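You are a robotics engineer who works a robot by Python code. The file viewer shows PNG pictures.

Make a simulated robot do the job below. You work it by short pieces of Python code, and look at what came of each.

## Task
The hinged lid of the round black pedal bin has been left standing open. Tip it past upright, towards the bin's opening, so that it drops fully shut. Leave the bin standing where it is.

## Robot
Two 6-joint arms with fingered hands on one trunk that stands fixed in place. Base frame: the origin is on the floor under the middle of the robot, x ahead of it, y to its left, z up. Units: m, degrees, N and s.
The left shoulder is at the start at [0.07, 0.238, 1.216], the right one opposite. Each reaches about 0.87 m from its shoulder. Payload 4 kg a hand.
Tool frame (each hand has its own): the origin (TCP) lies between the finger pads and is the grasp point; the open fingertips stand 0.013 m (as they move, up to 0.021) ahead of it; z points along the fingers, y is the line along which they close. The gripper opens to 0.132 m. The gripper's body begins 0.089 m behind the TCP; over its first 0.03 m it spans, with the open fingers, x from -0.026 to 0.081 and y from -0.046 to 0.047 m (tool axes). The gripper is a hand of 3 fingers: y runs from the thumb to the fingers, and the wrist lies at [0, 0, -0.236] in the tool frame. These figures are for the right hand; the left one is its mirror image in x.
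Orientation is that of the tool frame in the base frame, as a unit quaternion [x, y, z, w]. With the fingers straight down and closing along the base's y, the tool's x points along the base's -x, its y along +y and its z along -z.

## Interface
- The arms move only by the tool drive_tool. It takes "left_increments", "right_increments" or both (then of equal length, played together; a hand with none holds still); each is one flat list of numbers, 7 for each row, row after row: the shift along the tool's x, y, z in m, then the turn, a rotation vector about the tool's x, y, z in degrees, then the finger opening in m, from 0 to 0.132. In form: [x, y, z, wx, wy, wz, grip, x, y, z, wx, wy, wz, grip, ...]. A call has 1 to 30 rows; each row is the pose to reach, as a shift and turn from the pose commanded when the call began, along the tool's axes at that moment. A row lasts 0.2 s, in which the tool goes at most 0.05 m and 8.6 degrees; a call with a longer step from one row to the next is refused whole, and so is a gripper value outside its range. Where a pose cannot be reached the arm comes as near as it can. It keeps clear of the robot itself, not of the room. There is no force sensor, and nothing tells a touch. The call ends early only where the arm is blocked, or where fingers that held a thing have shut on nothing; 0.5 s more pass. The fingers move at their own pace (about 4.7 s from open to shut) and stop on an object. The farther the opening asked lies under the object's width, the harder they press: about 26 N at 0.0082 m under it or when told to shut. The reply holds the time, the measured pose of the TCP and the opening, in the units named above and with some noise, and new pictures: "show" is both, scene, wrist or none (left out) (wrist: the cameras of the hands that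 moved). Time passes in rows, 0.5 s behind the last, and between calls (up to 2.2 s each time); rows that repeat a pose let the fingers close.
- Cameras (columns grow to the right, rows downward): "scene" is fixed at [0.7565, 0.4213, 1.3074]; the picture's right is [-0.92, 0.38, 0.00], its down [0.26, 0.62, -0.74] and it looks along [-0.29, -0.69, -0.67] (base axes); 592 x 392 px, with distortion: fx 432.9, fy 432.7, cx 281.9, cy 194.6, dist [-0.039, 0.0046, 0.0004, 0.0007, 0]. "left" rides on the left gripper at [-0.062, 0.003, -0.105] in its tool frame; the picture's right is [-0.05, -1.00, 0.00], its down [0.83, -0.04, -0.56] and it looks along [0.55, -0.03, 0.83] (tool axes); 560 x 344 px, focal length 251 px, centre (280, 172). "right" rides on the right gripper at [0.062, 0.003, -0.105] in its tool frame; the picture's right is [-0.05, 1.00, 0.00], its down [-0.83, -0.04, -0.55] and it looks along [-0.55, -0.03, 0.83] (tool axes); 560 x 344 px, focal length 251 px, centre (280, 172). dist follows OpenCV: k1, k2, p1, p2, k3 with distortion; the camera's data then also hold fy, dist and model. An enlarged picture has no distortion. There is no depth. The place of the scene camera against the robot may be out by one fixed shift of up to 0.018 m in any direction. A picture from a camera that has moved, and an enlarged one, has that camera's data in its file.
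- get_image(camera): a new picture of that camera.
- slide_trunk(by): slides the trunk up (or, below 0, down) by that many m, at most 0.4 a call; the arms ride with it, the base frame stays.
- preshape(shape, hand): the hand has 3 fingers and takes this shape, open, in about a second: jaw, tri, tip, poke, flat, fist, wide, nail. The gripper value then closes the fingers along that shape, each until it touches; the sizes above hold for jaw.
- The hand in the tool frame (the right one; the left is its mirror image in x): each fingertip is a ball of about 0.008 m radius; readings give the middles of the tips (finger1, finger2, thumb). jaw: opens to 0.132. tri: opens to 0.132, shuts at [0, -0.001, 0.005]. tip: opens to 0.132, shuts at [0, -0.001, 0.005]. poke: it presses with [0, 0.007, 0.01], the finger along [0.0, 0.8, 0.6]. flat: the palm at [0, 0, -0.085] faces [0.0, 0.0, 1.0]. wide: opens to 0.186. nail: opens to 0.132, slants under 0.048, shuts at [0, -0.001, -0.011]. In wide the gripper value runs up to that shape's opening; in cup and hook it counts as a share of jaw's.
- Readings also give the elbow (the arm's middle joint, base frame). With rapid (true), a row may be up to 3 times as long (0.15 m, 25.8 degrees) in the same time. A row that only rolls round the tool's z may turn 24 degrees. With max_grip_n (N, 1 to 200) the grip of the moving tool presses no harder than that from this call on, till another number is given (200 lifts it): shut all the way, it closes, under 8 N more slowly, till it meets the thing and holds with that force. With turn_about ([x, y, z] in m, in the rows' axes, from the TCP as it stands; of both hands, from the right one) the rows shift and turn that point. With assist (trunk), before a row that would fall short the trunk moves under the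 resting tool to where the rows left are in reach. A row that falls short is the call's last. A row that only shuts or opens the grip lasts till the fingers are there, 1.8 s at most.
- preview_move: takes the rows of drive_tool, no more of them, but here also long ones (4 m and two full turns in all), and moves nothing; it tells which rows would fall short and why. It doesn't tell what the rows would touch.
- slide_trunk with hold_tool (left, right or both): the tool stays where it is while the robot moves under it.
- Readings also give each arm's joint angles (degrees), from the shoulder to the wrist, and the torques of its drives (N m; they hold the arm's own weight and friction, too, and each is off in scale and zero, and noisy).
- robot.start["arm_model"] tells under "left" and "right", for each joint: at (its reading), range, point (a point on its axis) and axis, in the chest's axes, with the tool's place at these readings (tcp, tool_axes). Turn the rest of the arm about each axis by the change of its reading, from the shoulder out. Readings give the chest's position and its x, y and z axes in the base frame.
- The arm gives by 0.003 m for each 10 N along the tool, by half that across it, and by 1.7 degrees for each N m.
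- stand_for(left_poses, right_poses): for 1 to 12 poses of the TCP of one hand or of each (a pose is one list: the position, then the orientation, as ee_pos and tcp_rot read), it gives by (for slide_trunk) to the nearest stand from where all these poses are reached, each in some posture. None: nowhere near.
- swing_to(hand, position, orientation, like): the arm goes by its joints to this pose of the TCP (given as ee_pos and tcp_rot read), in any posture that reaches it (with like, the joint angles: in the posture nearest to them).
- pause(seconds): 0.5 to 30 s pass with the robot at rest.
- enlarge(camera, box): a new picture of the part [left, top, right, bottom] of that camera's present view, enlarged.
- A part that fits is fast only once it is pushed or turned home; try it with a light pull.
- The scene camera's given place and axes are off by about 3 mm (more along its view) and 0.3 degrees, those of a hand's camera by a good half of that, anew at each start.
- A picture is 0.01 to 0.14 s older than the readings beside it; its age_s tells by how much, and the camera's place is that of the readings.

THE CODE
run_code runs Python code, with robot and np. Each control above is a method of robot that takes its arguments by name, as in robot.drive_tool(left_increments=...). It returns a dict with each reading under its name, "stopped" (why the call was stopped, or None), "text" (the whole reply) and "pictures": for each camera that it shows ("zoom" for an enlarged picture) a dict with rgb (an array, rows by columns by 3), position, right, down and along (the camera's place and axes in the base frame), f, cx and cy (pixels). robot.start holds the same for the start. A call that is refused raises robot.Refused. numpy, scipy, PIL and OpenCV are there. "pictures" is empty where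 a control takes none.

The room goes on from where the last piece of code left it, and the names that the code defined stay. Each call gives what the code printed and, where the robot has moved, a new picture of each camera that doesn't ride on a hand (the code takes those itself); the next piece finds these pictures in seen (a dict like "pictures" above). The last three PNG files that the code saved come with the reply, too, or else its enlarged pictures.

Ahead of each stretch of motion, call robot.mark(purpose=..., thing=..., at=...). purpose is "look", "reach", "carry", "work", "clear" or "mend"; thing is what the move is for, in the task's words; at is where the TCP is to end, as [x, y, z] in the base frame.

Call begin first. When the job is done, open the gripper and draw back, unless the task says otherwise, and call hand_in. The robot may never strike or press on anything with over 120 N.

Request:
begin()

```text
The code runs in /workdir/runs/start0.
t: 0.0
left_ee_pos: [0.5438, 0.2365, 0.8171]
left_tcp_rot: [0.001, 1.0, 0.002, 0.001]
left_grip_width: 0.1318
left_shape: jaw
left_fingertips: [[-0.0121, 0.0738, 0.0055], [0.0116, 0.0743, 0.0052], [-0.0004, -0.0747, 0.0036]]
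left_joint angles: [27.6, 0.0, 0.0, 88.0, 0.0, -115.3, 90.0]
left_joint torques: [10.81, -0.28, 0.08, 3.47, -0.16, 0.2, 0.0]
left_elbow: [0.2436, 0.2376, 0.9439]
right_ee_pos: [0.389, -0.4111, 0.8598]
right_tcp_rot: [-0.001, 1.0, 0.001, -0.001]
right_grip_width: 0.1316
right_shape: jaw
right_fingertips: [[0.0128, 0.0741, 0.0051], [-0.0123, 0.0741, 0.0042], [-0.0002, -0.0747, 0.0037]]
right_joint angles: [-2.9, 59.2, 0.0, 117.9, 61.0, -101.2, -65.9]
right_joint torques: [6.58, 10.24, -1.27, 2.17, 0.07, -0.16, -0.08]
right_elbow: [0.0902, -0.5116, 1.0528]
trunk travel left (down, up): [-0.661, 0.279]
chest position: [0.0036, -0.002, 1.2157]
chest axes: [[1.0, 0.0, -0.0022], [0.0, 1.0, 0.0009], [0.0022, -0.0009, 1.0]]
at 0 s; pictures: scene
```

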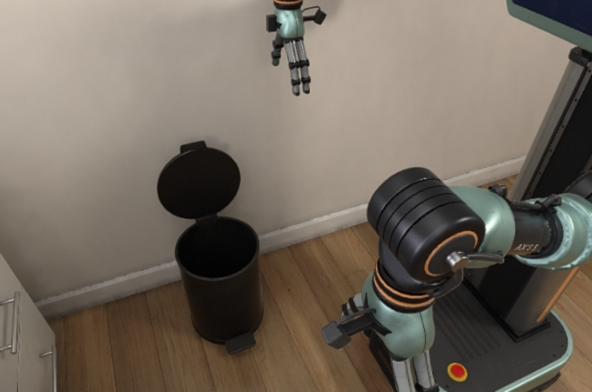

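```python
from PIL import Image
import json
print(robot.start.keys())
print(robot.start['arm_model'])
p=robot.start['pictures']['scene']
print({k:v for k,v in p.items() if k!='rgb'})
z=robot.enlarge(camera='scene',box=[130,125,290,365])
print({k:v for k,v in z['pictures']['zoom'].items() if k!='rgb'}, z['pictures']['zoom']['rgb'].shape)
Image.fromarray(z['pictures']['zoom']['rgb']).save('z.png')
r=robot.get_image(camera='right');l=robot.get_image(camera='left')
Image.fromarray(r['pictures']['right']['rgb']).save('r.png');Image.fromarray(l['pictures']['left']['rgb']).save('l.png')
print({k:v for k,v in r['pictures']['right'].items() if k!='rgb'})
print({k:v for k,v in l['pictures']['left'].items() if k!='rgb'})
```

```text
dict_keys(['stopped', 'text', 't', 'left_ee_pos', 'left_tcp_rot', 'left_grip_width', 'left_shape', 'left_fingertips', 'left_joint angles', 'left_joint torques', 'left_elbow', 'right_ee_pos', 'right_tcp_rot', 'right_grip_width', 'right_shape', 'right_fingertips', 'right_joint angles', 'right_joint torques', 'right_elbow', 'trunk travel left (down, up)', 'chest position', 'chest axes', 'pictures', 'arm_model'])
{'left': {'at': [27.56, -0.01, 0.0, 87.97, -0.01, -115.32, 89.99], 'range': [[-66.0, 170.0], [-23.0, 147.0], [0.0, 0.0], [2.0, 144.0], [-164.0, 164.0], [-115.0, 115.0], [-172.0, 172.0]], 'point': [[0.0673, 0.169, 0.0004], [0.0673, 0.2388, 0.0004], [0.112, 0.2387, -0.0848], [0.2427, 0.2385, -0.2695], [0.3467, 0.2385, -0.2528], [0.54, 0.2386, -0.1599], [0.5404, 0.2385, -0.2149]], 'axis': [[0.0, -1.0, 0.0009], [0.8855, 0.0004, 0.4647], [0.0, 0.0, 0.0], [0.0, -1.0, 0.001], [-0.9014, -0.0004, -0.433], [0.0001, -1.0, 0.0008], [-0.0059, 0.0008, 1.0]], 'slides': [False, False, False, False, False, False, False], 'tcp': [0.5414, 0.2384, -0.3962], 'tool_axes':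 [[-1.0, 0.0001, -0.0059], [0.0002, 1.0, -0.0008], [0.0059, -0.0008, -1.0]]}, 'right': {'at': [-2.91, 59.21, 0.0, 117.9, 60.96, -101.21, -65.86], 'range': [[-66.0, 170.0], [-23.0, 147.0], [0.0, 0.0], [2.0, 144.0], [-164.0, 164.0], [-115.0, 115.0], [-172.0, 172.0]], 'point': [[0.0673, -0.1668, 0.0007], [0.0673, -0.2366, 0.0008], [0.0649, -0.3192, -0.0483], [0.0892, -0.5121, -0.1643], [0.1928, -0.4942, -0.1587], [0.3847, -0.408, -0.1167], [0.3848, -0.408, -0.1717]], 'axis': [[0.0, -1.0, 0.0009], [-0.9988, 0.0, 0.0486], [0.0, 0.0, 0.0], [0.0417, -0.5112, 0.8585], [0.8944, 0.4021, 0.196], [0.4096, -0.9123, 0.0024], [0.0025, -0.0015, -1.0]], 'slides': [False, False, False, False, False, False, False], 'tcp': [0.3852, -0.4083, -0.353], 'tool_axes': [[-1.0, -0.0007, -0.0025], [-0.0006, 1.0, -0.0015], [0.0025, -0.0015, -1.0]]}}
{'position': array([0.7565, 0.4213, 1.3074]), 'right': array([-0.9232,  0.3842,  0.    ]), 'down': array([ 0.2567,  0.6169, -0.744 ]), 'along': array([-0.2858, -0.6869, -0.6682]), 'f': 432.9, 'cx': 281.9, 'cy': 194.6, 'fy': 432.7, 'dist': array([-0.039 ,  0.0046,  0.0004,  0.0007,  0.    ]), 'model': 'radial', 'age_s': 0.067}
{'position': array([0.7565, 0.4213, 1.3074]), 'right': array([-0.9232,  0.3842,  0.    ]), 'down': array([ 0.2567,  0.6169, -0.744 ]), 'along': array([-0.2858, -0.6869, -0.6682]), 'f': 701.0, 'cx': 413.7, 'cy': 113.5, 'age_s': 0.067} (393, 592, 3)
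{'position': array([ 0.3264, -0.4063,  0.9642]), 'right': array([5.190e-02, 9.987e-01, 2.000e-04]), 'down': array([ 0.8315, -0.0433,  0.5537]), 'along': array([ 0.553 , -0.0285, -0.8327]), 'f': 251.4, 'cx': 280.0, 'cy': 172.0, 'age_s': 0.025}
{'position': array([0.6068, 0.2424, 0.9217]), 'right': array([ 0.0525, -0.9987, -0.0016]), 'down': array([-0.8306, -0.0446,  0.555 ]), 'along': array([-0.5543, -0.0278, -0.8319]), 'f': 251.4, 'cx': 280.0, 'cy': 172.0, 'age_s': 0.045}
at 0 s; pictures: z.png, r.png, l.png
```

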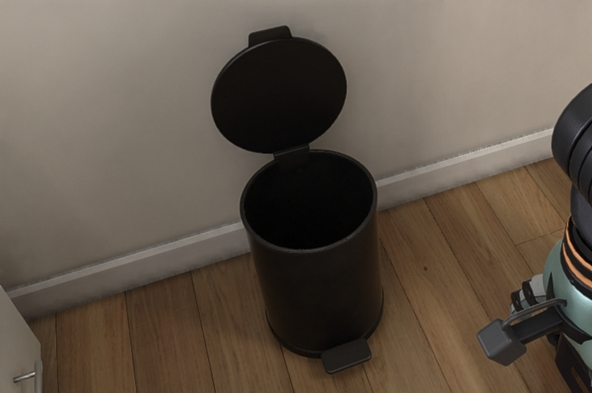

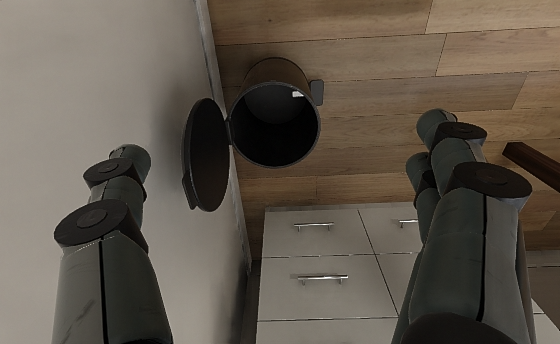

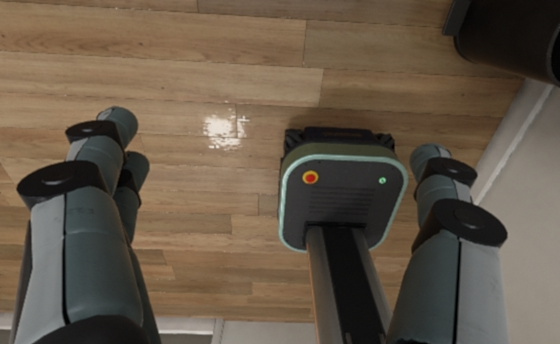

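```python
zs=robot.enlarge(camera='scene',box=[110,130,330,280])['pictures']['zoom']
zr=robot.enlarge(camera='right',box=[160,50,340,225])['pictures']['zoom']
def gam(a,g=0.55,s=2):
    im=Image.fromarray((255*(a/255.)**g).astype('uint8'));return im.resize((im.width*s,im.height*s),Image.BICUBIC)
gam(zs['rgb']).save('zs.png');gam(zr['rgb']).save('zr.png')
for q in (zs,zr):print({k:v for k,v in q.items() if k!='rgb'},q['rgb'].shape)
```

```text
{'position': array([0.7565, 0.4213, 1.3074]), 'right': array([-0.9232,  0.3842,  0.    ]), 'down': array([ 0.2567,  0.6169, -0.744 ]), 'along': array([-0.2858, -0.6869, -0.6682]), 'f': 1123.4, 'cx': 458.3, 'cy': 169.0, 'age_s': 0.067} (393, 592, 3)
{'position': array([ 0.3264, -0.4063,  0.9642]), 'right': array([5.190e-02, 9.987e-01, 2.000e-04]), 'down': array([ 0.8315, -0.0433,  0.5537]), 'along': array([ 0.553 , -0.0285, -0.8327]), 'f': 494.2, 'cx': 339.0, 'cy': 239.8, 'age_s': 0.025} (344, 560, 3)
at 0 s; pictures: zs.png, zr.png
```

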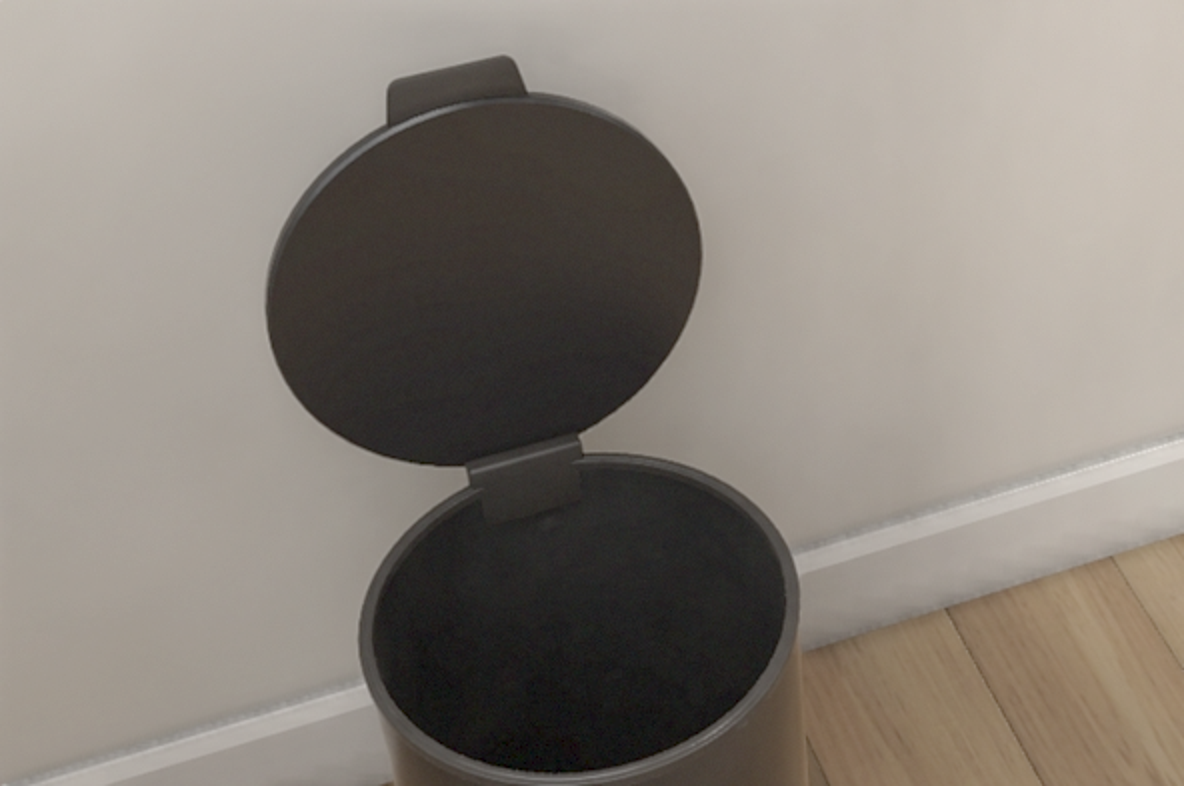

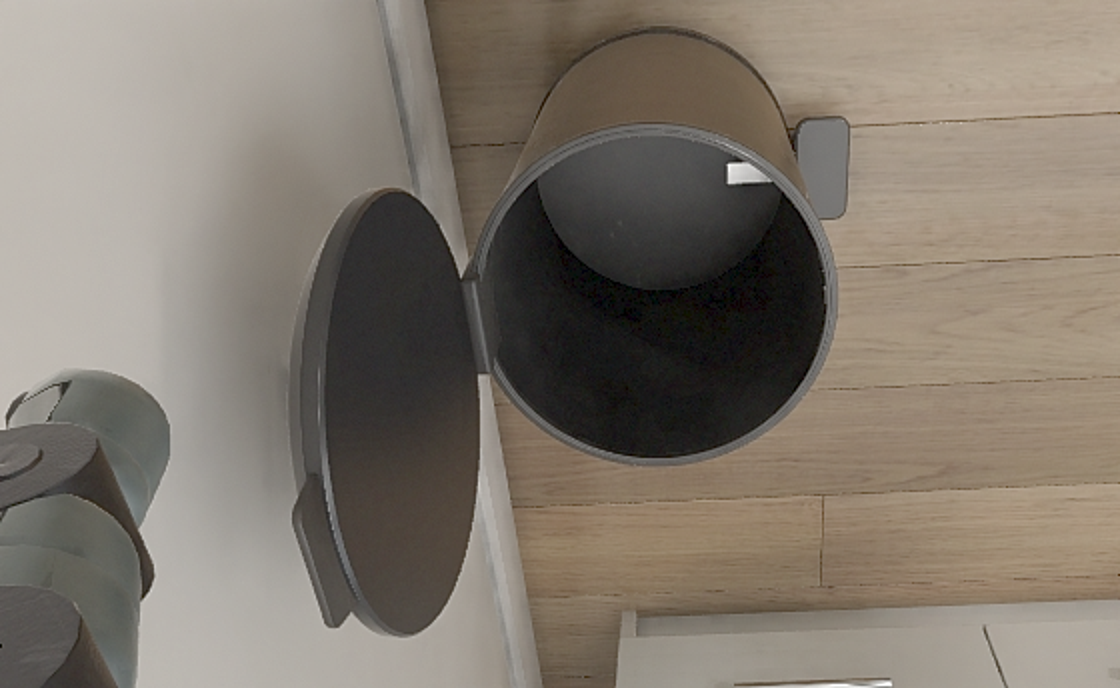

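```python
def ray(c,u,v,s=2):
    u=(u+.5)/s-.5;v=(v+.5)/s-.5
    d=c['along']+c['right']*(u-c['cx'])/c['f']+c['down']*(v-c['cy'])/c['f'];return np.array(c['position']),d/np.linalg.norm(d)
def tri(*rs):
    A=sum(np.eye(3)-np.outer(d,d) for o,d in rs);b=sum((np.eye(3)-np.outer(d,d))@o for o,d in rs)
    p=np.linalg.solve(A,b);return p.round(4),[round(float(np.linalg.norm(np.cross(p-o,d))),4) for o,d in rs]
def onz(r,z):o,d=r;return o+d*(z-o[2])/d[2]
def proj(c,p,s=2):
    d=np.asarray(p)-c['position'];z=d@c['along']
    return np.stack([(c['cx']+c['f']*(d@c['right'])/z+.5)*s-.5,(c['cy']+c['f']*(d@c['down'])/z+.5)*s-.5],-1)
for n,a,b in [('tab near',(512,56),(296,511)),('tab far',(389,83),(331,629)),('hinge near',(578,437),(469,280)),('hinge far',(468,466),(485,373))]:
    print(n,tri(ray(zs,*a),ray(zr,*b)))
print('floor/baseboard', [onz(ray(zr,*p),0).round(3) for p in [(428,5),(452,148),(513,507),(540,680)]])
print('floor/baseboard scene', [onz(ray(zs,*p),0).round(3) for p in [(808,652),(1180,535)]])
from scipy.optimize import least_squares
rim_s=[(361,640),(378,590),(430,520),(620,453),(700,474),(770,528),(799,600),(780,680),(700,752),(560,785),(440,760),(380,700)]
rim_r=[(660,123),(560,150),(500,205),(760,155),(820,225),(837,300),(810,385),(740,448),(660,465),(570,445),(510,400)]
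def circ(c,n,r,N=1440):
    n=n/np.linalg.norm(n);a=np.cross(n,[1,0,0]);a/=np.linalg.norm(a);b=np.cross(n,a);t=np.linspace(0,2*np.pi,N)
    return c+r*(np.outer(np.cos(t),a)+np.outer(np.sin(t),b))
def dist(cam,P,pts):
    q=proj(cam,P);pts=np.array(pts,float)
    a=q[:-1];b=q[1:];out=[]
    for p in pts:
        t=np.clip(((p-a)*(b-a)).sum(1)/((b-a)**2).sum(1),0,1);out.append(np.linalg.norm(a+(b-a)*t[:,None]-p,axis=1).min())
    return np.array(out)
f=lambda x:np.r_[dist(zs,circ(x[:3],np.array([0,0,1.]),x[3]),rim_s),dist(zr,circ(x[:3],np.array([0,0,1.]),x[3]),rim_r)]
s=least_squares(f,[.6,-.43,.35,.11]);print('rim',s.x,s.fun.round(1))
lid_s=[(273,310),(300,220),(370,148),(450,109),(530,99),(620,121),(685,190),(701,260),(680,335),(620,410),(440,465),(350,438),(290,375)]
lid_r=[(395,192),(360,218),(335,290),(326,380),(330,480),(350,570),(380,620),(405,634),(445,600),(470,520),(479,420),(455,260),(425,207)]
def nn(x):return np.array([np.sin(x[4])*np.cos(x[5]),np.cos(x[4])*np.cos(x[5]),np.sin(x[5])])
f=lambda x:np.r_[dist(zs,circ(x[:3],nn(x),x[3]),lid_s),dist(zr,circ(x[:3],nn(x),x[3]),lid_r)]
s2=least_squares(f,[.6,-.56,.46,.11,0,.2]);print('lid',s2.x,np.degrees(s2.x[4:]),s2.fun.round(1))
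```

```text
tab near (array([ 0.5716, -0.5892,  0.6091]), [0.0018, 0.0018])
tab far (array([ 0.6391, -0.5895,  0.6103]), [0.0009, 0.0009])
hinge near (array([ 0.5707, -0.5578,  0.35  ]), [0.0016, 0.0016])
hinge far (array([ 0.6388, -0.558 ,  0.3511]), [0.0016, 0.0016])
floor/baseboard [array([ 0.449, -0.635,  0.   ]), array([ 0.574, -0.636,  0.   ]), array([ 0.995, -0.638,  0.   ]), array([ 1.281, -0.643,  0.   ])]
floor/baseboard scene [array([ 0.409, -0.628,  0.   ]), array([ 0.094, -0.627,  0.   ])]
rim [ 0.60506548 -0.43661076  0.33531491  0.12412123] [2.4 4.1 2.6 3.8 0.7 4.6 3.1 1.  0.2 3.  0.7 1.  3.1 0.2 0.  2.8 0.5 0.2
 0.3 2.  0.6 1.1 2.9]
lid [ 0.60438699 -0.57148253  0.46785979  0.12416545  0.00935232  0.0701204 ] [0.53584843 4.01760294] [0.4 0.1 0.1 1.7 2.  2.3 2.8 2.7 2.5 1.5 1.2 0.2 1.  1.6 1.7 0.2 1.9 1.2
 0.2 1.4 0.2 1.2 1.2 0.2 1.2 0.8]
at 0 s; pictures: none, as the robot has not moved
```

```python
zh=robot.enlarge(camera='scene',box=[230,0,380,105])['pictures']['zoom']
zt=robot.enlarge(camera='right',box=[165,145,255,220])['pictures']['zoom']
zb=robot.enlarge(camera='right',box=[170,0,270,100])['pictures']['zoom']
gam(zh['rgb'],.7).save('zh.png');gam(zt['rgb']).save('zt.png');gam(zb['rgb'],.9).save('zb.png')
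```

```text
at 0 s; pictures: zh.png, zt.png, zb.png
```

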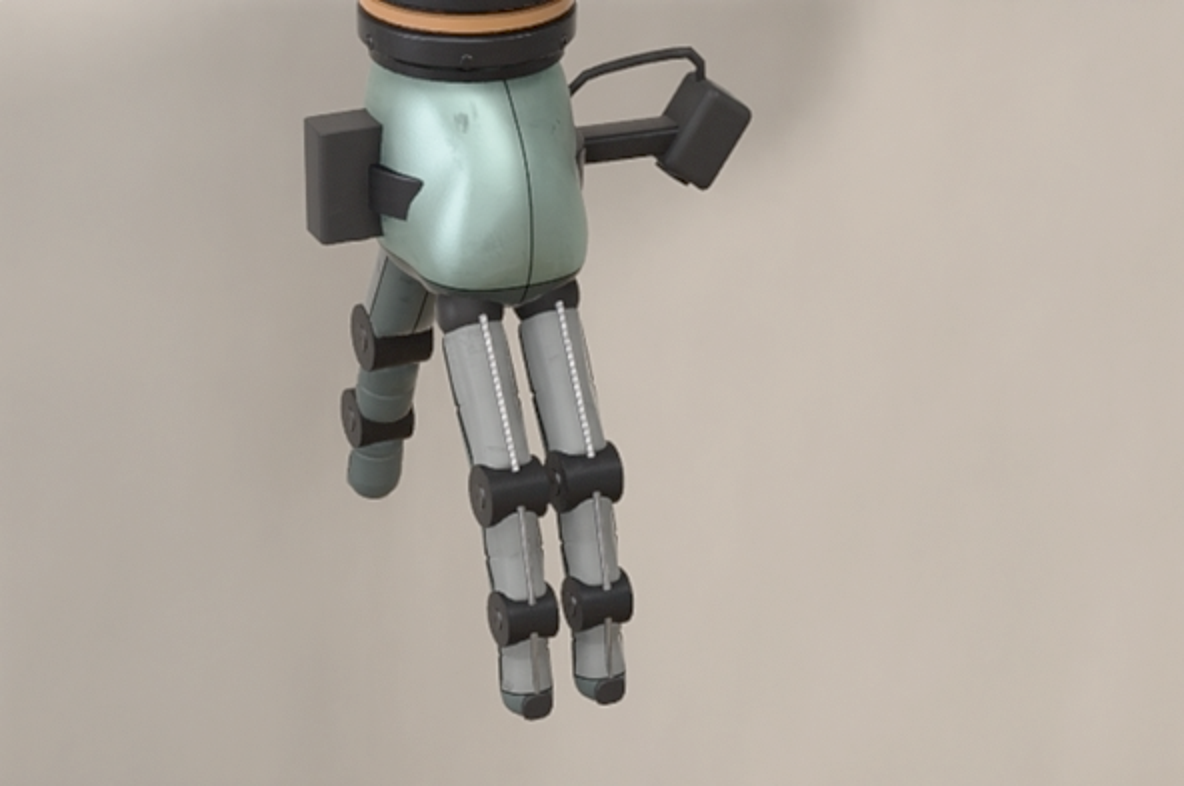

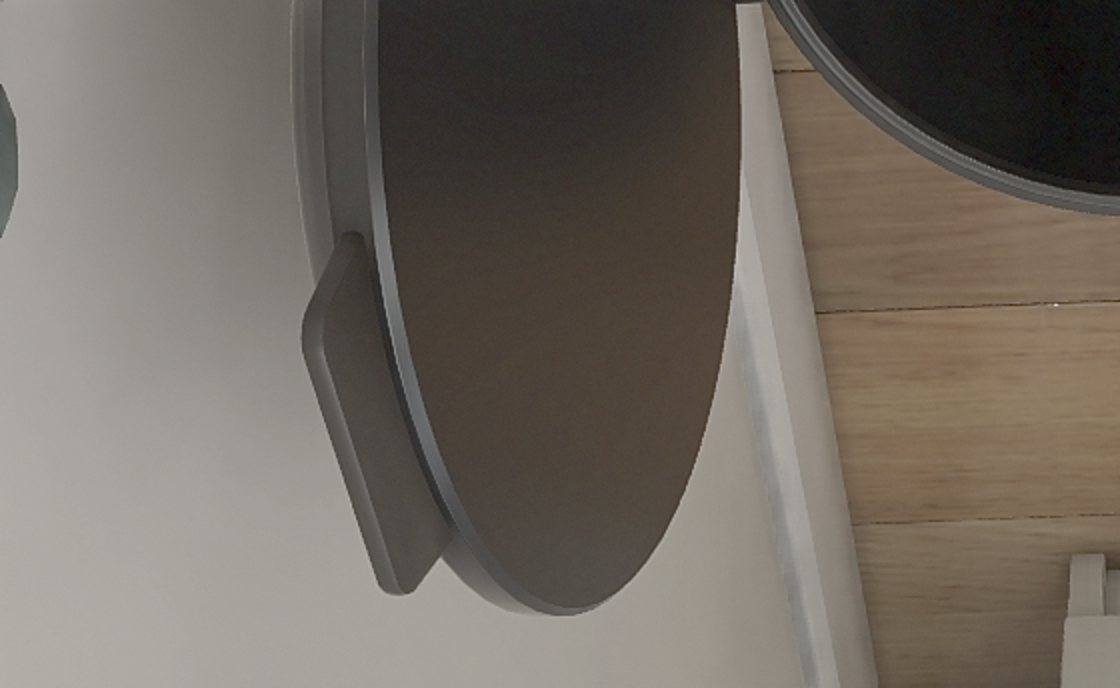

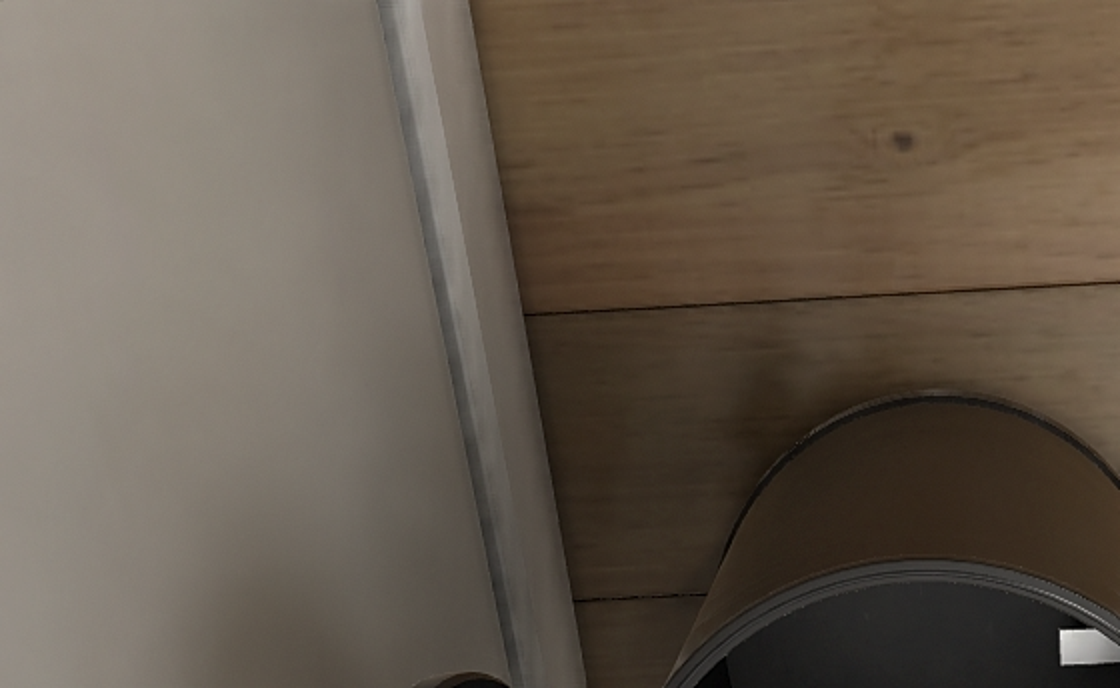

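```python
from scipy.spatial.transform import Rotation as Rot
def plane(c,a,b):
    o,d1=ray(c,*a);_,d2=ray(c,*b);n=np.cross(d1,d2);return n/np.linalg.norm(n),o
def line_at(p1,p2,x):
    A=np.array([p1[0],p2[0],[1,0,0]]);return np.linalg.solve(A,[p1[0]@p1[1],p2[0]@p2[1],x]).round(4)
print('wall/baseboard top',line_at(plane(zb,(376,0),(509,680)),plane(zs,(20,778),(1180,433)),.6))
print('baseboard front top',line_at(plane(zb,(421,0),(520,560)),plane(zs,(110,780),(1180,458)),.6))
print('tab back near',onz(ray(zt,302,340),.607),'front',onz(ray(zt,324,345),.607))
print('lid back edge',onz(ray(zt,333,240),.582),'lid front',onz(ray(zt,388,240),.582))
am=robot.start['arm_model']['right']
def fk(q,chest):
    pts=np.array(am['point']);ax=np.array(am['axis']);tcp=np.array(am['tcp']);T=np.array(am['tool_axes'])
    for i in range(7):
        if np.linalg.norm(ax[i])<.5:continue
        R=Rot.from_rotvec(ax[i]/np.linalg.norm(ax[i])*np.radians(q[i]-am['at'][i])).as_matrix();o=pts[i].copy()
        pts[i+1:]=(pts[i+1:]-o)@R.T+o;ax[i+1:]=ax[i+1:]@R.T;tcp=R@(tcp-o)+o;T=T@R.T
    return tcp+chest,T.T,pts+chest
idx=[0,1,3,4,5,6];rg=np.array(am['range'])
def ik(p,R,chest,q0):
    def f(x):
        q=np.zeros(7);q[idx]=x;t,T,_=fk(q,chest);return np.r_[t-p,.3*Rot.from_matrix(T@R.T).as_rotvec()]
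    s=least_squares(f,np.array(q0)[idx],bounds=(rg[idx,0],rg[idx,1]),xtol=1e-12,gtol=1e-14);q=np.zeros(7);q[idx]=s.x;return q,np.linalg.norm(s.fun)
R0=np.diag([-1.,1,-1]);ch0=np.array(robot.start['chest position'])
for tilt in (0,20,35):
  R=Rot.from_euler('y',-tilt,degrees=True).as_matrix()@R0
  for dz in (-.1,-.15,-.2,-.25,-.3):
    out=[]
    for p in ([.605,-.546,.66],[.605,-.546,.59],[.605,-.45,.59]):
        q,e=ik(np.array(p),R,ch0+[0,0,dz],am['at']);out.append((q.round().astype(int).tolist(),round(e,3),fk(q,ch0+[0,0,dz])[2][3].round(2).tolist()))
    print(tilt,dz,out)
```

```text
wall/baseboard top [ 0.6    -0.6573  0.0856]
baseboard front top [ 0.6    -0.6445  0.072 ]
tab back near [ 0.57571859 -0.59145693  0.607     ] front [ 0.57710272 -0.58756985  0.607     ]
lid back edge [ 0.56930858 -0.59171265  0.582     ] lid front [ 0.56987666 -0.58080896  0.582     ]
0 -0.1 [([61, 28, 0, 11, 14, -74, -119], np.float64(0.013), [0.33, -0.39, 1.01]), ([55, 27, 0, 11, 16, -66, -118], np.float64(0.035), [0.32, -0.38, 0.98]), ([56, 19, 0, 11, 12, -68, -110], np.float64(0.004), [0.34, -0.34, 0.97])]
0 -0.15 [([66, 29, 0, 11, 11, -80, -119], np.float64(0.0), [0.34, -0.39, 0.98]), ([59, 28, 0, 11, 14, -72, -118], np.float64(0.018), [0.33, -0.39, 0.95]), ([46, 21, 0, 37, 14, -85, -107], np.float64(0.0), [0.31, -0.35, 0.88])]
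0 -0.2 [([59, 31, 0, 32, 15, -95, -116], np.float64(0.0), [0.32, -0.4, 0.9]), ([64, 29, 0, 11, 12, -78, -119], np.float64(0.005), [0.34, -0.39, 0.92]), ([45, 22, 0, 48, 16, -95, -105], np.float64(0.0), [0.3, -0.36, 0.83])]
0 -0.25 [([60, 32, 0, 38, 15, -102, -115], np.float64(0.0), [0.32, -0.41, 0.86]), ([60, 30, 0, 27, 15, -91, -116], np.float64(0.0), [0.33, -0.4, 0.85]), ([46, 24, 0, 55, 17, -103, -104], np.float64(0.0), [0.3, -0.37, 0.78])]
0 -0.3 [([64, 32, 0, 41, 14, -108, -115], np.float64(0.0), [0.33, -0.41, 0.83]), ([59, 31, 0, 36, 16, -99, -115], np.float64(0.0), [0.32, -0.41, 0.8]), ([48, 25, 0, 60, 17, -110, -103], np.float64(0.0), [0.31, -0.37, 0.75])]
20 -0.1 [([31, 35, 0, 53, 37, -71, -111], np.float64(0.0), [0.23, -0.42, 0.91]), ([37, 31, 0, 33, 35, -58, -120], np.float64(0.0), [0.26, -0.4, 0.92]), ([25, 24, 0, 58, 27, -66, -104], np.float64(0.0), [0.22, -0.37, 0.86])]
20 -0.15 [([31, 38, 0, 61, 38, -78, -108], np.float64(0.0), [0.23, -0.44, 0.87]), ([32, 34, 0, 49, 36, -68, -113], np.float64(0.0), [0.24, -0.42, 0.86]), ([24, 27, 0, 68, 28, -74, -100], np.float64(0.0), [0.21, -0.38, 0.82])]
20 -0.2 [([33, 41, 0, 67, 40, -85, -105], np.float64(0.0), [0.23, -0.45, 0.83]), ([31, 37, 0, 58, 38, -76, -109], np.float64(0.0), [0.23, -0.43, 0.81]), ([24, 29, 0, 75, 30, -82, -97], np.float64(0.0), [0.21, -0.4, 0.78])]
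20 -0.25 [([36, 43, 0, 70, 41, -91, -103], np.float64(0.0), [0.23, -0.46, 0.79]), ([32, 40, 0, 65, 39, -82, -106], np.float64(0.0), [0.23, -0.44, 0.77]), ([26, 32, 0, 81, 32, -89, -95], np.float64(0.0), [0.22, -0.41, 0.74])]
20 -0.3 [([41, 44, 0, 72, 41, -98, -102], np.float64(0.0), [0.24, -0.46, 0.76]), ([34, 42, 0, 69, 40, -89, -104], np.float64(0.0), [0.23, -0.45, 0.74]), ([30, 34, 0, 85, 33, -95, -93], np.float64(0.0), [0.23, -0.42, 0.7])]
35 -0.1 [([17, 40, 0, 65, 49, -54, -109], np.float64(0.0), [0.17, -0.44, 0.89]), ([21, 34, 0, 49, 50, -45, -121], np.float64(0.0), [0.2, -0.42, 0.88]), ([13, 27, 0, 68, 34, -49, -103], np.float64(0.0), [0.17, -0.38, 0.85])]
35 -0.15 [([16, 44, 0, 73, 50, -60, -104], np.float64(0.0), [0.16, -0.46, 0.85]), ([18, 38, 0, 61, 49, -52, -112], np.float64(0.0), [0.18, -0.44, 0.84]), ([12, 30, 0, 78, 34, -57, -97], np.float64(0.0), [0.16, -0.4, 0.8])]
35 -0.2 [([17, 48, 0, 79, 52, -65, -99], np.float64(0.0), [0.16, -0.48, 0.82]), ([16, 42, 0, 70, 49, -58, -106], np.float64(0.0), [0.17, -0.46, 0.8]), ([12, 34, 0, 85, 36, -63, -93], np.float64(0.0), [0.15, -0.42, 0.76])]
35 -0.25 [([19, 52, 0, 83, 54, -70, -96], np.float64(0.0), [0.16, -0.49, 0.79]), ([16, 47, 0, 77, 51, -63, -101], np.float64(0.0), [0.16, -0.47, 0.76]), ([13, 38, 0, 91, 38, -69, -89], np.float64(0.0), [0.16, -0.44, 0.73])]
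35 -0.3 [([23, 55, 0, 86, 56, -76, -94], np.float64(0.0), [0.17, -0.5, 0.76]), ([18, 51, 0, 82, 53, -68, -97], np.float64(0.0), [0.16, -0.49, 0.73]), ([16, 42, 0, 96, 41, -75, -86], np.float64(0.0), [0.17, -0.45, 0.69])]
at 0 s; pictures: none, as the robot has not moved
```

```python
Rg=Rot.from_euler('y',-25,degrees=True).as_matrix()@R0
thumb=np.array([0,-.0747,.0037])
tip_goal=np.array([.605,-.620,.591])
P_hook=tip_goal-Rg@thumb
P_pre=P_hook-Rg[:,2]*.06
def rows(p0,Rc,poses,g=.132):
    out=[]
    for p,R in poses: out+=list(Rc.T@(p-p0))+list(Rot.from_matrix(Rc.T@R).as_rotvec(degrees=True))+[g]
    return [float(v) for v in out]
robot.mark(purpose='reach',thing='lid of the pedal bin',at=P_hook.round(3).tolist())
r=robot.slide_trunk(by=-.13)
print(r['text'])
p0=np.array(r['right_ee_pos']);Rc=Rot.from_quat(r['right_tcp_rot']).as_matrix()
rv=Rot.from_matrix(Rc.T@Rg).as_rotvec()
N=12;poses=[]
for i in range(1,N+1):
    s=(1-np.cos(np.pi*i/N))/2
    p=p0+(P_pre-p0)*s;p[2]=p0[2]+(P_pre[2]-p0[2])*s**1.6
    poses.append((p,Rc@Rot.from_rotvec(rv*s).as_matrix()))
inc=rows(p0,Rc,poses)
pv=robot.preview_move(right_increments=inc);print(pv['text'])
q=r['right_joint angles'];ok=True
for p,R in poses:
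    q,e=ik(p,R,np.array(r['chest position']),q);el=fk(q,np.array(r['chest position']))[2][3];ok&=e<.002 and el[1]>-.57
    print(q.round(),round(e,4),el.round(3))
if ok:
    r=robot.drive_tool(right_increments=inc,show='wrist');print(r['text'])
    w=r['pictures']['right'];gam(w['rgb'],.7).save('w.png')
```

```text
t: 2.1
left_ee_pos: [0.5444, 0.2371, 0.6878]
left_tcp_rot: [0.001, 1.0, 0.002, 0.001]
left_grip_width: 0.1318
left_shape: jaw
left_fingertips: [[-0.0121, 0.0738, 0.0055], [0.0116, 0.0743, 0.0052], [-0.0004, -0.0747, 0.0036]]
left_joint angles: [27.7, 0.0, 0.0, 87.9, -0.1, -115.4, 90.0]
left_joint torques: [10.91, 0.4, 0.05, 3.31, -0.13, 0.31, -0.02]
left_elbow: [0.246, 0.2385, 0.817]
right_ee_pos: [0.3896, -0.4103, 0.7315]
right_tcp_rot: [-0.001, 1.0, 0.001, -0.001]
right_grip_width: 0.1316
right_shape: jaw
right_fingertips: [[0.0128, 0.0741, 0.0051], [-0.0123, 0.0741, 0.0042], [-0.0002, -0.0747, 0.0037]]
right_joint angles: [-2.7, 59.2, 0.0, 117.8, 61.0, -101.4, -65.9]
right_joint torques: [6.23, 10.05, -1.47, 1.94, -0.02, -0.24, -0.1]
right_elbow: [0.0906, -0.511, 0.9213]
trunk travel left (down, up): [-0.531, 0.409]
chest position: [0.0019, -0.0019, 1.085]
chest axes: [[1.0, 0.0, -0.002], [0.0, 1.0, 0.0008], [0.002, -0.0008, 1.0]]
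every row is in reach
right fingertips at the last pose, as now bent (base frame): [[0.568, -0.471, 0.639], [0.589, -0.471, 0.649], [0.578, -0.62, 0.645]]
[  -2.   58.    0.  117.   60. -102.  -67.] 0.0 [ 0.095 -0.51   0.915]
[  -1.   58.    0.  115.   59. -101.  -69.] 0.0 [ 0.096 -0.51   0.915]
[  0.  57.   0. 112.  58. -99. -71.] 0.0 [ 0.1   -0.508  0.913]
[  2.  56.   0. 109.  56. -96. -75.] 0.0 [ 0.104 -0.505  0.908]
[  3.  54.   0. 104.  54. -93. -79.] 0.0 [ 0.111 -0.499  0.901]
[  6.  52.   0.  98.  52. -89. -83.] 0.0 [ 0.119 -0.491  0.892]
[  8.  49.   0.  92.  49. -84. -88.] 0.0 [ 0.13  -0.482  0.884]
[ 11.  47.   0.  86.  47. -80. -93.] 0.0 [ 0.142 -0.473  0.877]
[ 14.  45.   0.  79.  46. -75. -98.] 0.0 [ 0.154 -0.464  0.873]
[  17.   43.    0.   74.   46.  -72. -101.] 0.0 [ 0.165 -0.458  0.87 ]
[  18.   42.    0.   70.   45.  -70. -104.] 0.0 [ 0.173 -0.453  0.87 ]
[  19.   42.    0.   69.   45.  -69. -105.] 0.0 [ 0.176 -0.452  0.869]
t: 5.6
left_ee_pos: [0.5459, 0.2378, 0.6865]
left_tcp_rot: [0.001, 1.0, 0.002, 0.001]
left_grip_width: 0.1318
left_shape: jaw
left_fingertips: [[-0.0121, 0.0738, 0.0055], [0.0116, 0.0743, 0.0052], [-0.0004, -0.0747, 0.0036]]
left_joint angles: [27.6, 0.0, 0.0, 87.9, -0.1, -115.4, 90.0]
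left_joint torques: [11.02, -0.14, 0.02, 3.49, -0.18, 0.22, 0.01]
left_elbow: [0.246, 0.2385, 0.817]
right_ee_pos: [0.5741, -0.5452, 0.6495]
right_tcp_rot: [-0.002, 0.976, -0.001, 0.216]
right_grip_width: 0.1316
right_shape: jaw
right_fingertips: [[0.0128, 0.0741, 0.0051], [-0.0123, 0.0741, 0.0042], [-0.0002, -0.0747, 0.0037]]
right_joint angles: [17.0, 43.1, 0.0, 71.6, 46.3, -68.8, -103.5]
right_joint torques: [9.91, 10.92, -1.37, 4.1, 0.19, 0.21, -0.03]
right_elbow: [0.1665, -0.4596, 0.8696]
right joints allow a turn about the tool's z of: [270.0, -60.0]
trunk travel left (down, up): [-0.531, 0.409]
chest position: [0.0024, -0.0021, 1.085]
chest axes: [[1.0, 0.0, -0.0025], [0.0, 1.0, 0.001], [0.0025, -0.001, 1.0]]
at 6 s; pictures: scene, w.png
```

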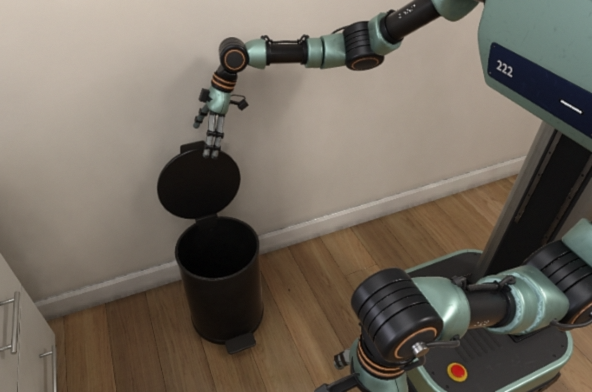

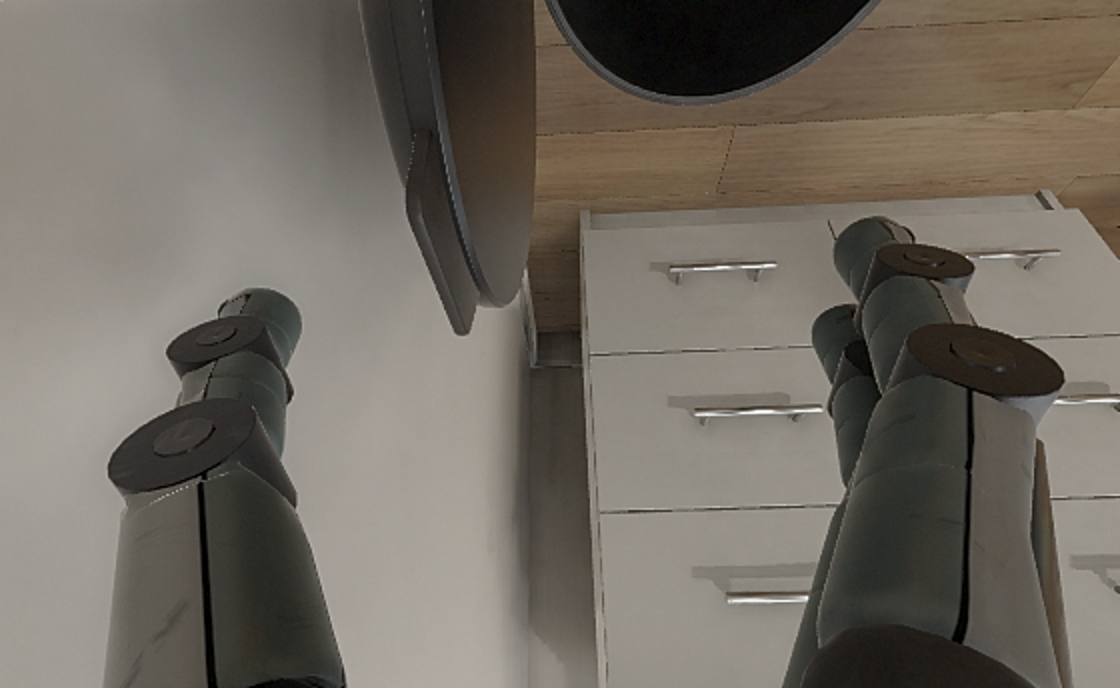

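```python
print(proj(w,[.5716,-.5892,.6091]),proj(w,[.6391,-.5895,.6103]))
print(tri(ray(zs,512,56),ray(zr,296,511),ray(w,413,203)),tri(ray(zs,389,83),ray(zr,331,629),ray(w,463,335)))
print(tri(ray(zr,296,511),ray(w,413,203)),tri(ray(zr,331,629),ray(w,463,335)))
p0=np.array(r['right_ee_pos']);Rc=Rot.from_quat(r['right_tcp_rot']).as_matrix()
print(p0+Rc@thumb, P_pre,P_hook)
```

```text
[408.35571089 198.37100435] [458.42145338 330.62281018]
(array([ 0.5717, -0.5883,  0.61  ]), [0.0017, 0.0021, 0.0008]) (array([ 0.639 , -0.5882,  0.6116]), [0.0008, 0.0016, 0.001])
(array([ 0.564 , -0.5837,  0.6185]), [0.0009, 0.0009]) (array([ 0.6328, -0.5857,  0.6164]), [0.0002, 0.0002])
[ 0.5759208  -0.61990328  0.64635604] [ 0.57807922 -0.5453      0.64873181] [ 0.60343631 -0.5453      0.59435334]
at 6 s; pictures: none, as the robot has not moved
```

```python
poses=[(P_pre+(P_hook-P_pre)*s,Rg) for s in (.15,.45,.75,.93,1)]
r=robot.drive_tool(right_increments=rows(P_pre,Rg,poses),show='wrist')
print(r['stopped'],r['right_ee_pos'],r['right_joint torques'])
gam(r['pictures']['right']['rgb'],.7,1).save('w1.png')
if r['stopped'] is None and np.linalg.norm(np.array(r['right_ee_pos'])-P_hook)<.008:
    H=np.array([.605,-.562,.345]);v=tip_goal-H;rad=np.hypot(v[1],v[2]);a0=np.arctan2(v[1],v[2]);a1=np.radians(22)
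    N=9;poses=[]
    for i in range(1,N+1):
        s=(1-np.cos(np.pi*i/N))/2*.6+.4*i/N;a=a0+(a1-a0)*s;rr=rad-.003*min(1,s*4)
        poses.append((H+[0,rr*np.sin(a),rr*np.cos(a)]-Rg@thumb,Rg))
    P_end=poses[-1][0]
    robot.mark(purpose='work',thing='lid of the pedal bin',at=P_end.round(3).tolist())
    r=robot.drive_tool(right_increments=rows(P_hook,Rg,poses),show='wrist')
    print(r['text'],P_end)
    gam(r['pictures']['right']['rgb'],.7,1).save('w2.png')
z=robot.enlarge(camera='scene',box=[130,125,290,365])['pictures']['zoom'];gam(z['rgb']).save('z2.png')
```

```text
None [0.601, -0.5436, 0.5943] [11.44, 9.27, -1.38, 4.83, 0.07, 0.26, -0.03]
t: 9.4
left_ee_pos: [0.5459, 0.2381, 0.6863]
left_tcp_rot: [0.001, 1.0, 0.002, 0.001]
left_grip_width: 0.1318
left_shape: jaw
left_fingertips: [[-0.0121, 0.0738, 0.0055], [0.0116, 0.0743, 0.0052], [-0.0004, -0.0747, 0.0036]]
left_joint angles: [27.6, 0.0, 0.0, 88.0, -0.1, -115.4, 90.0]
left_joint torques: [10.84, 0.25, -0.01, 3.42, -0.17, 0.18, 0.0]
left_elbow: [0.246, 0.2385, 0.817]
right_ee_pos: [0.6027, -0.393, 0.5795]
right_tcp_rot: [-0.001, 0.976, 0.0, 0.217]
right_grip_width: 0.1317
right_shape: jaw
right_fingertips: [[0.0128, 0.0741, 0.0051], [-0.0123, 0.0741, 0.0042], [-0.0002, -0.0747, 0.0037]]
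right_joint angles: [17.1, 21.0, 0.0, 74.7, 22.4, -67.8, -96.0]
right_joint torques: [11.51, 5.87, -1.31, 4.85, 0.15, 0.24, -0.07]
right_elbow: [0.1862, -0.3498, 0.8088]
right joints allow a turn about the tool's z of: [260.0, -70.0]
trunk travel left (down, up): [-0.531, 0.409]
chest position: [0.0031, -0.0006, 1.0864]
chest axes: [[1.0, 0.0, -0.0027], [0.0, 1.0, 0.0006], [0.0027, -0.0006, 1.0]] [ 0.60343631 -0.3937439   0.57991281]
at 10 s; pictures: scene, w1.png, w2.png, z2.png
```

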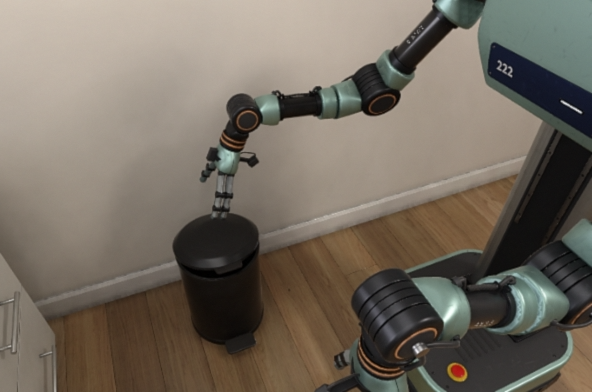

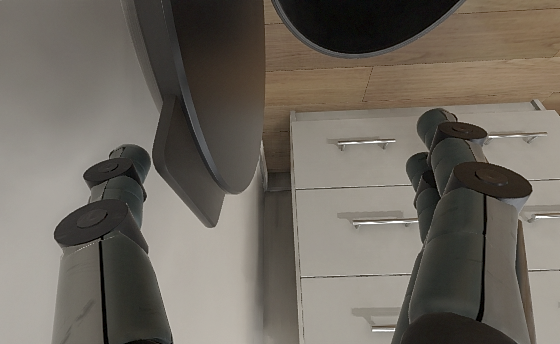

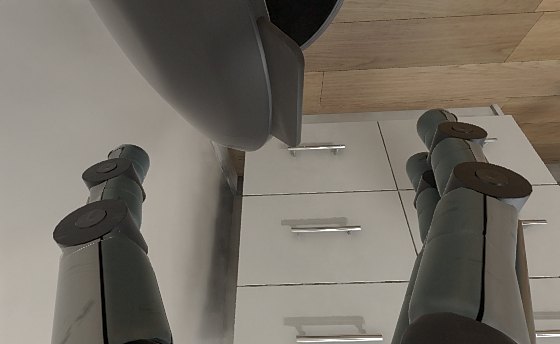

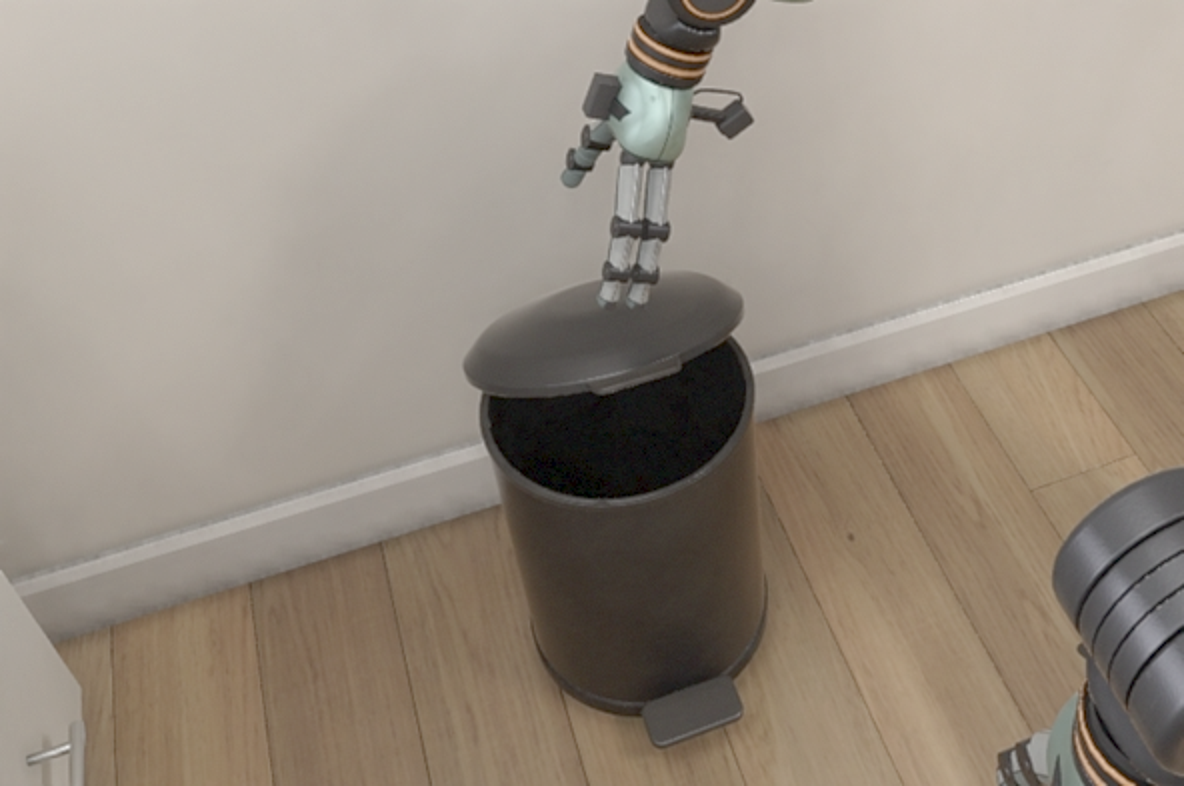

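```python
P_out=np.array([.45,-.37,.68]);Ro=Rot.from_euler('y',-8,degrees=True).as_matrix()@R0
robot.mark(purpose='clear',thing='lid of the pedal bin',at=P_out.tolist())
rv=Rot.from_matrix(Rg.T@Ro).as_rotvec();N=8;poses=[]
for i in range(1,N+1):
    s=(1-np.cos(np.pi*i/N))/2;poses.append((P_end+(P_out-P_end)*s,Rg@Rot.from_rotvec(rv*s).as_matrix()))
r=robot.drive_tool(right_increments=rows(P_end,Rg,poses),show='wrist');print(r['stopped'],r['right_ee_pos'],r['right_elbow'])
w3=r['pictures']['right'];gam(w3['rgb'],.6).save('w3.png')
z=robot.enlarge(camera='scene',box=[130,125,290,365])['pictures']['zoom'];gam(z['rgb'],1,1).save('z3.png')
z4=robot.enlarge(camera='scene',box=[150,200,290,300])['pictures']['zoom'];gam(z4['rgb']).save('z4.png')
```

```text
None [0.4494, -0.3686, 0.6788] [0.1162, -0.4177, 0.8226]
at 13 s; pictures: scene, w3.png, z3.png, z4.png
```

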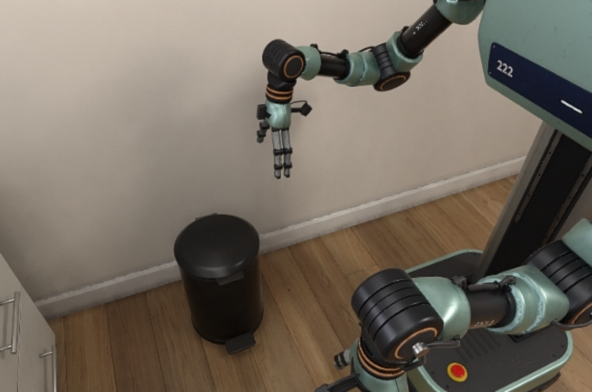

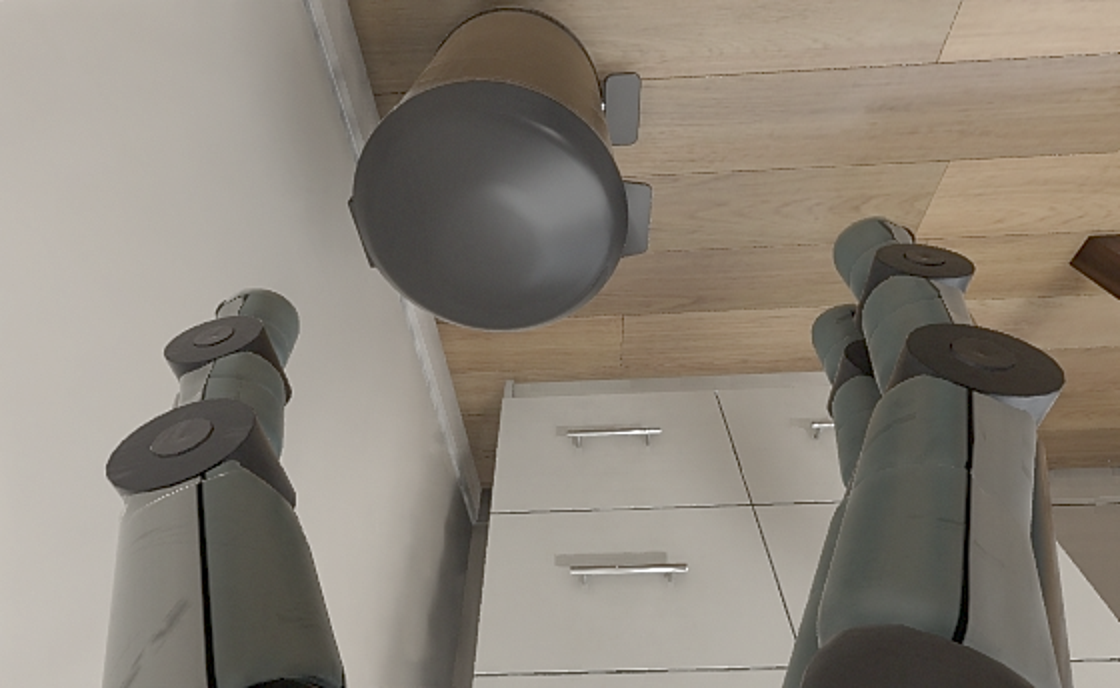

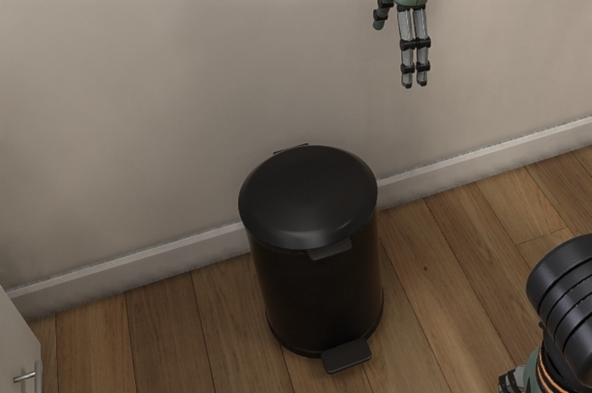

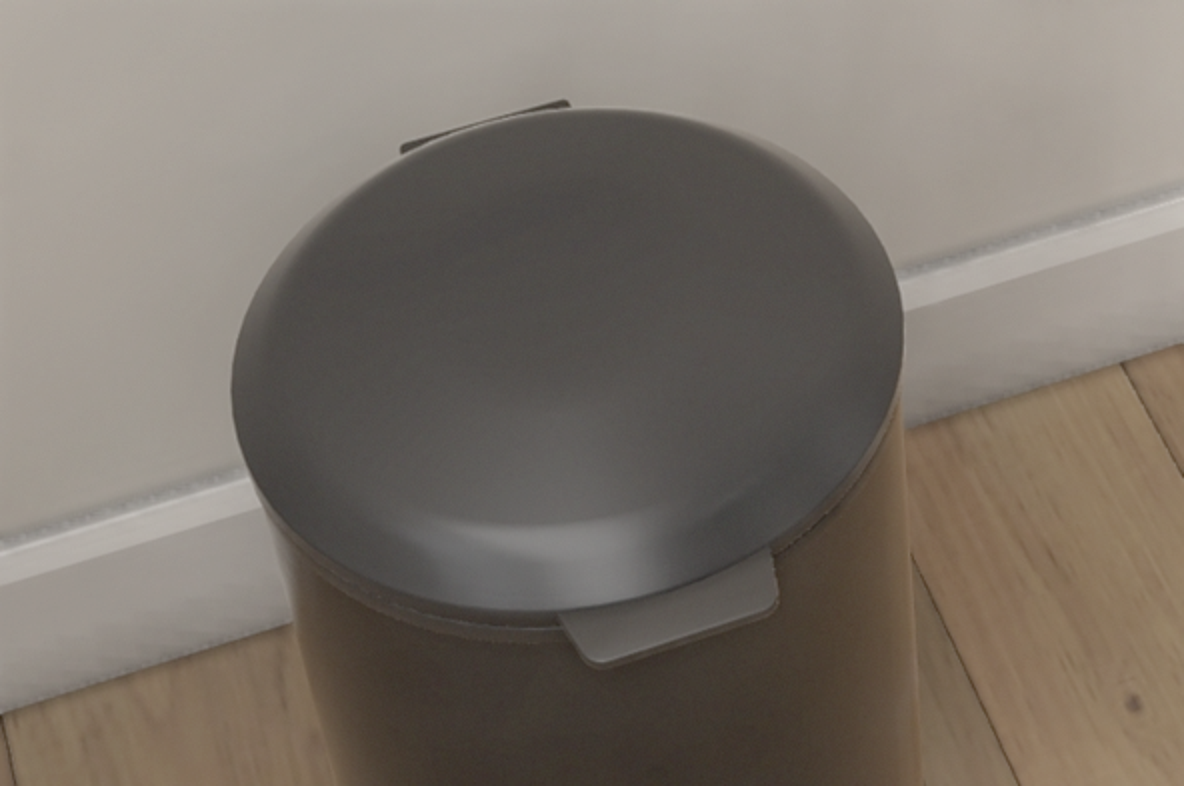

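```python
print('tab',tri(ray(z4,778,606),ray(w3,651,183)),tri(ray(z4,594,665),ray(w3,647,253)))
print('hinge',tri(ray(z4,568,102),ray(w3,349,201)),tri(ray(z4,401,149),ray(w3,371,267)))
```

```text
tab (array([ 0.5718, -0.2929,  0.3445]), [0.0018, 0.0018]) (array([ 0.6404, -0.2918,  0.3484]), [0.0002, 0.0002])
hinge (array([ 0.571 , -0.5652,  0.3471]), [0.0004, 0.0004]) (array([ 0.6407, -0.5655,  0.3476]), [0.0012, 0.0012])
at 13 s; pictures: none, as the robot has not moved
```

Request:
hand_in()

```text
Handed in.
```

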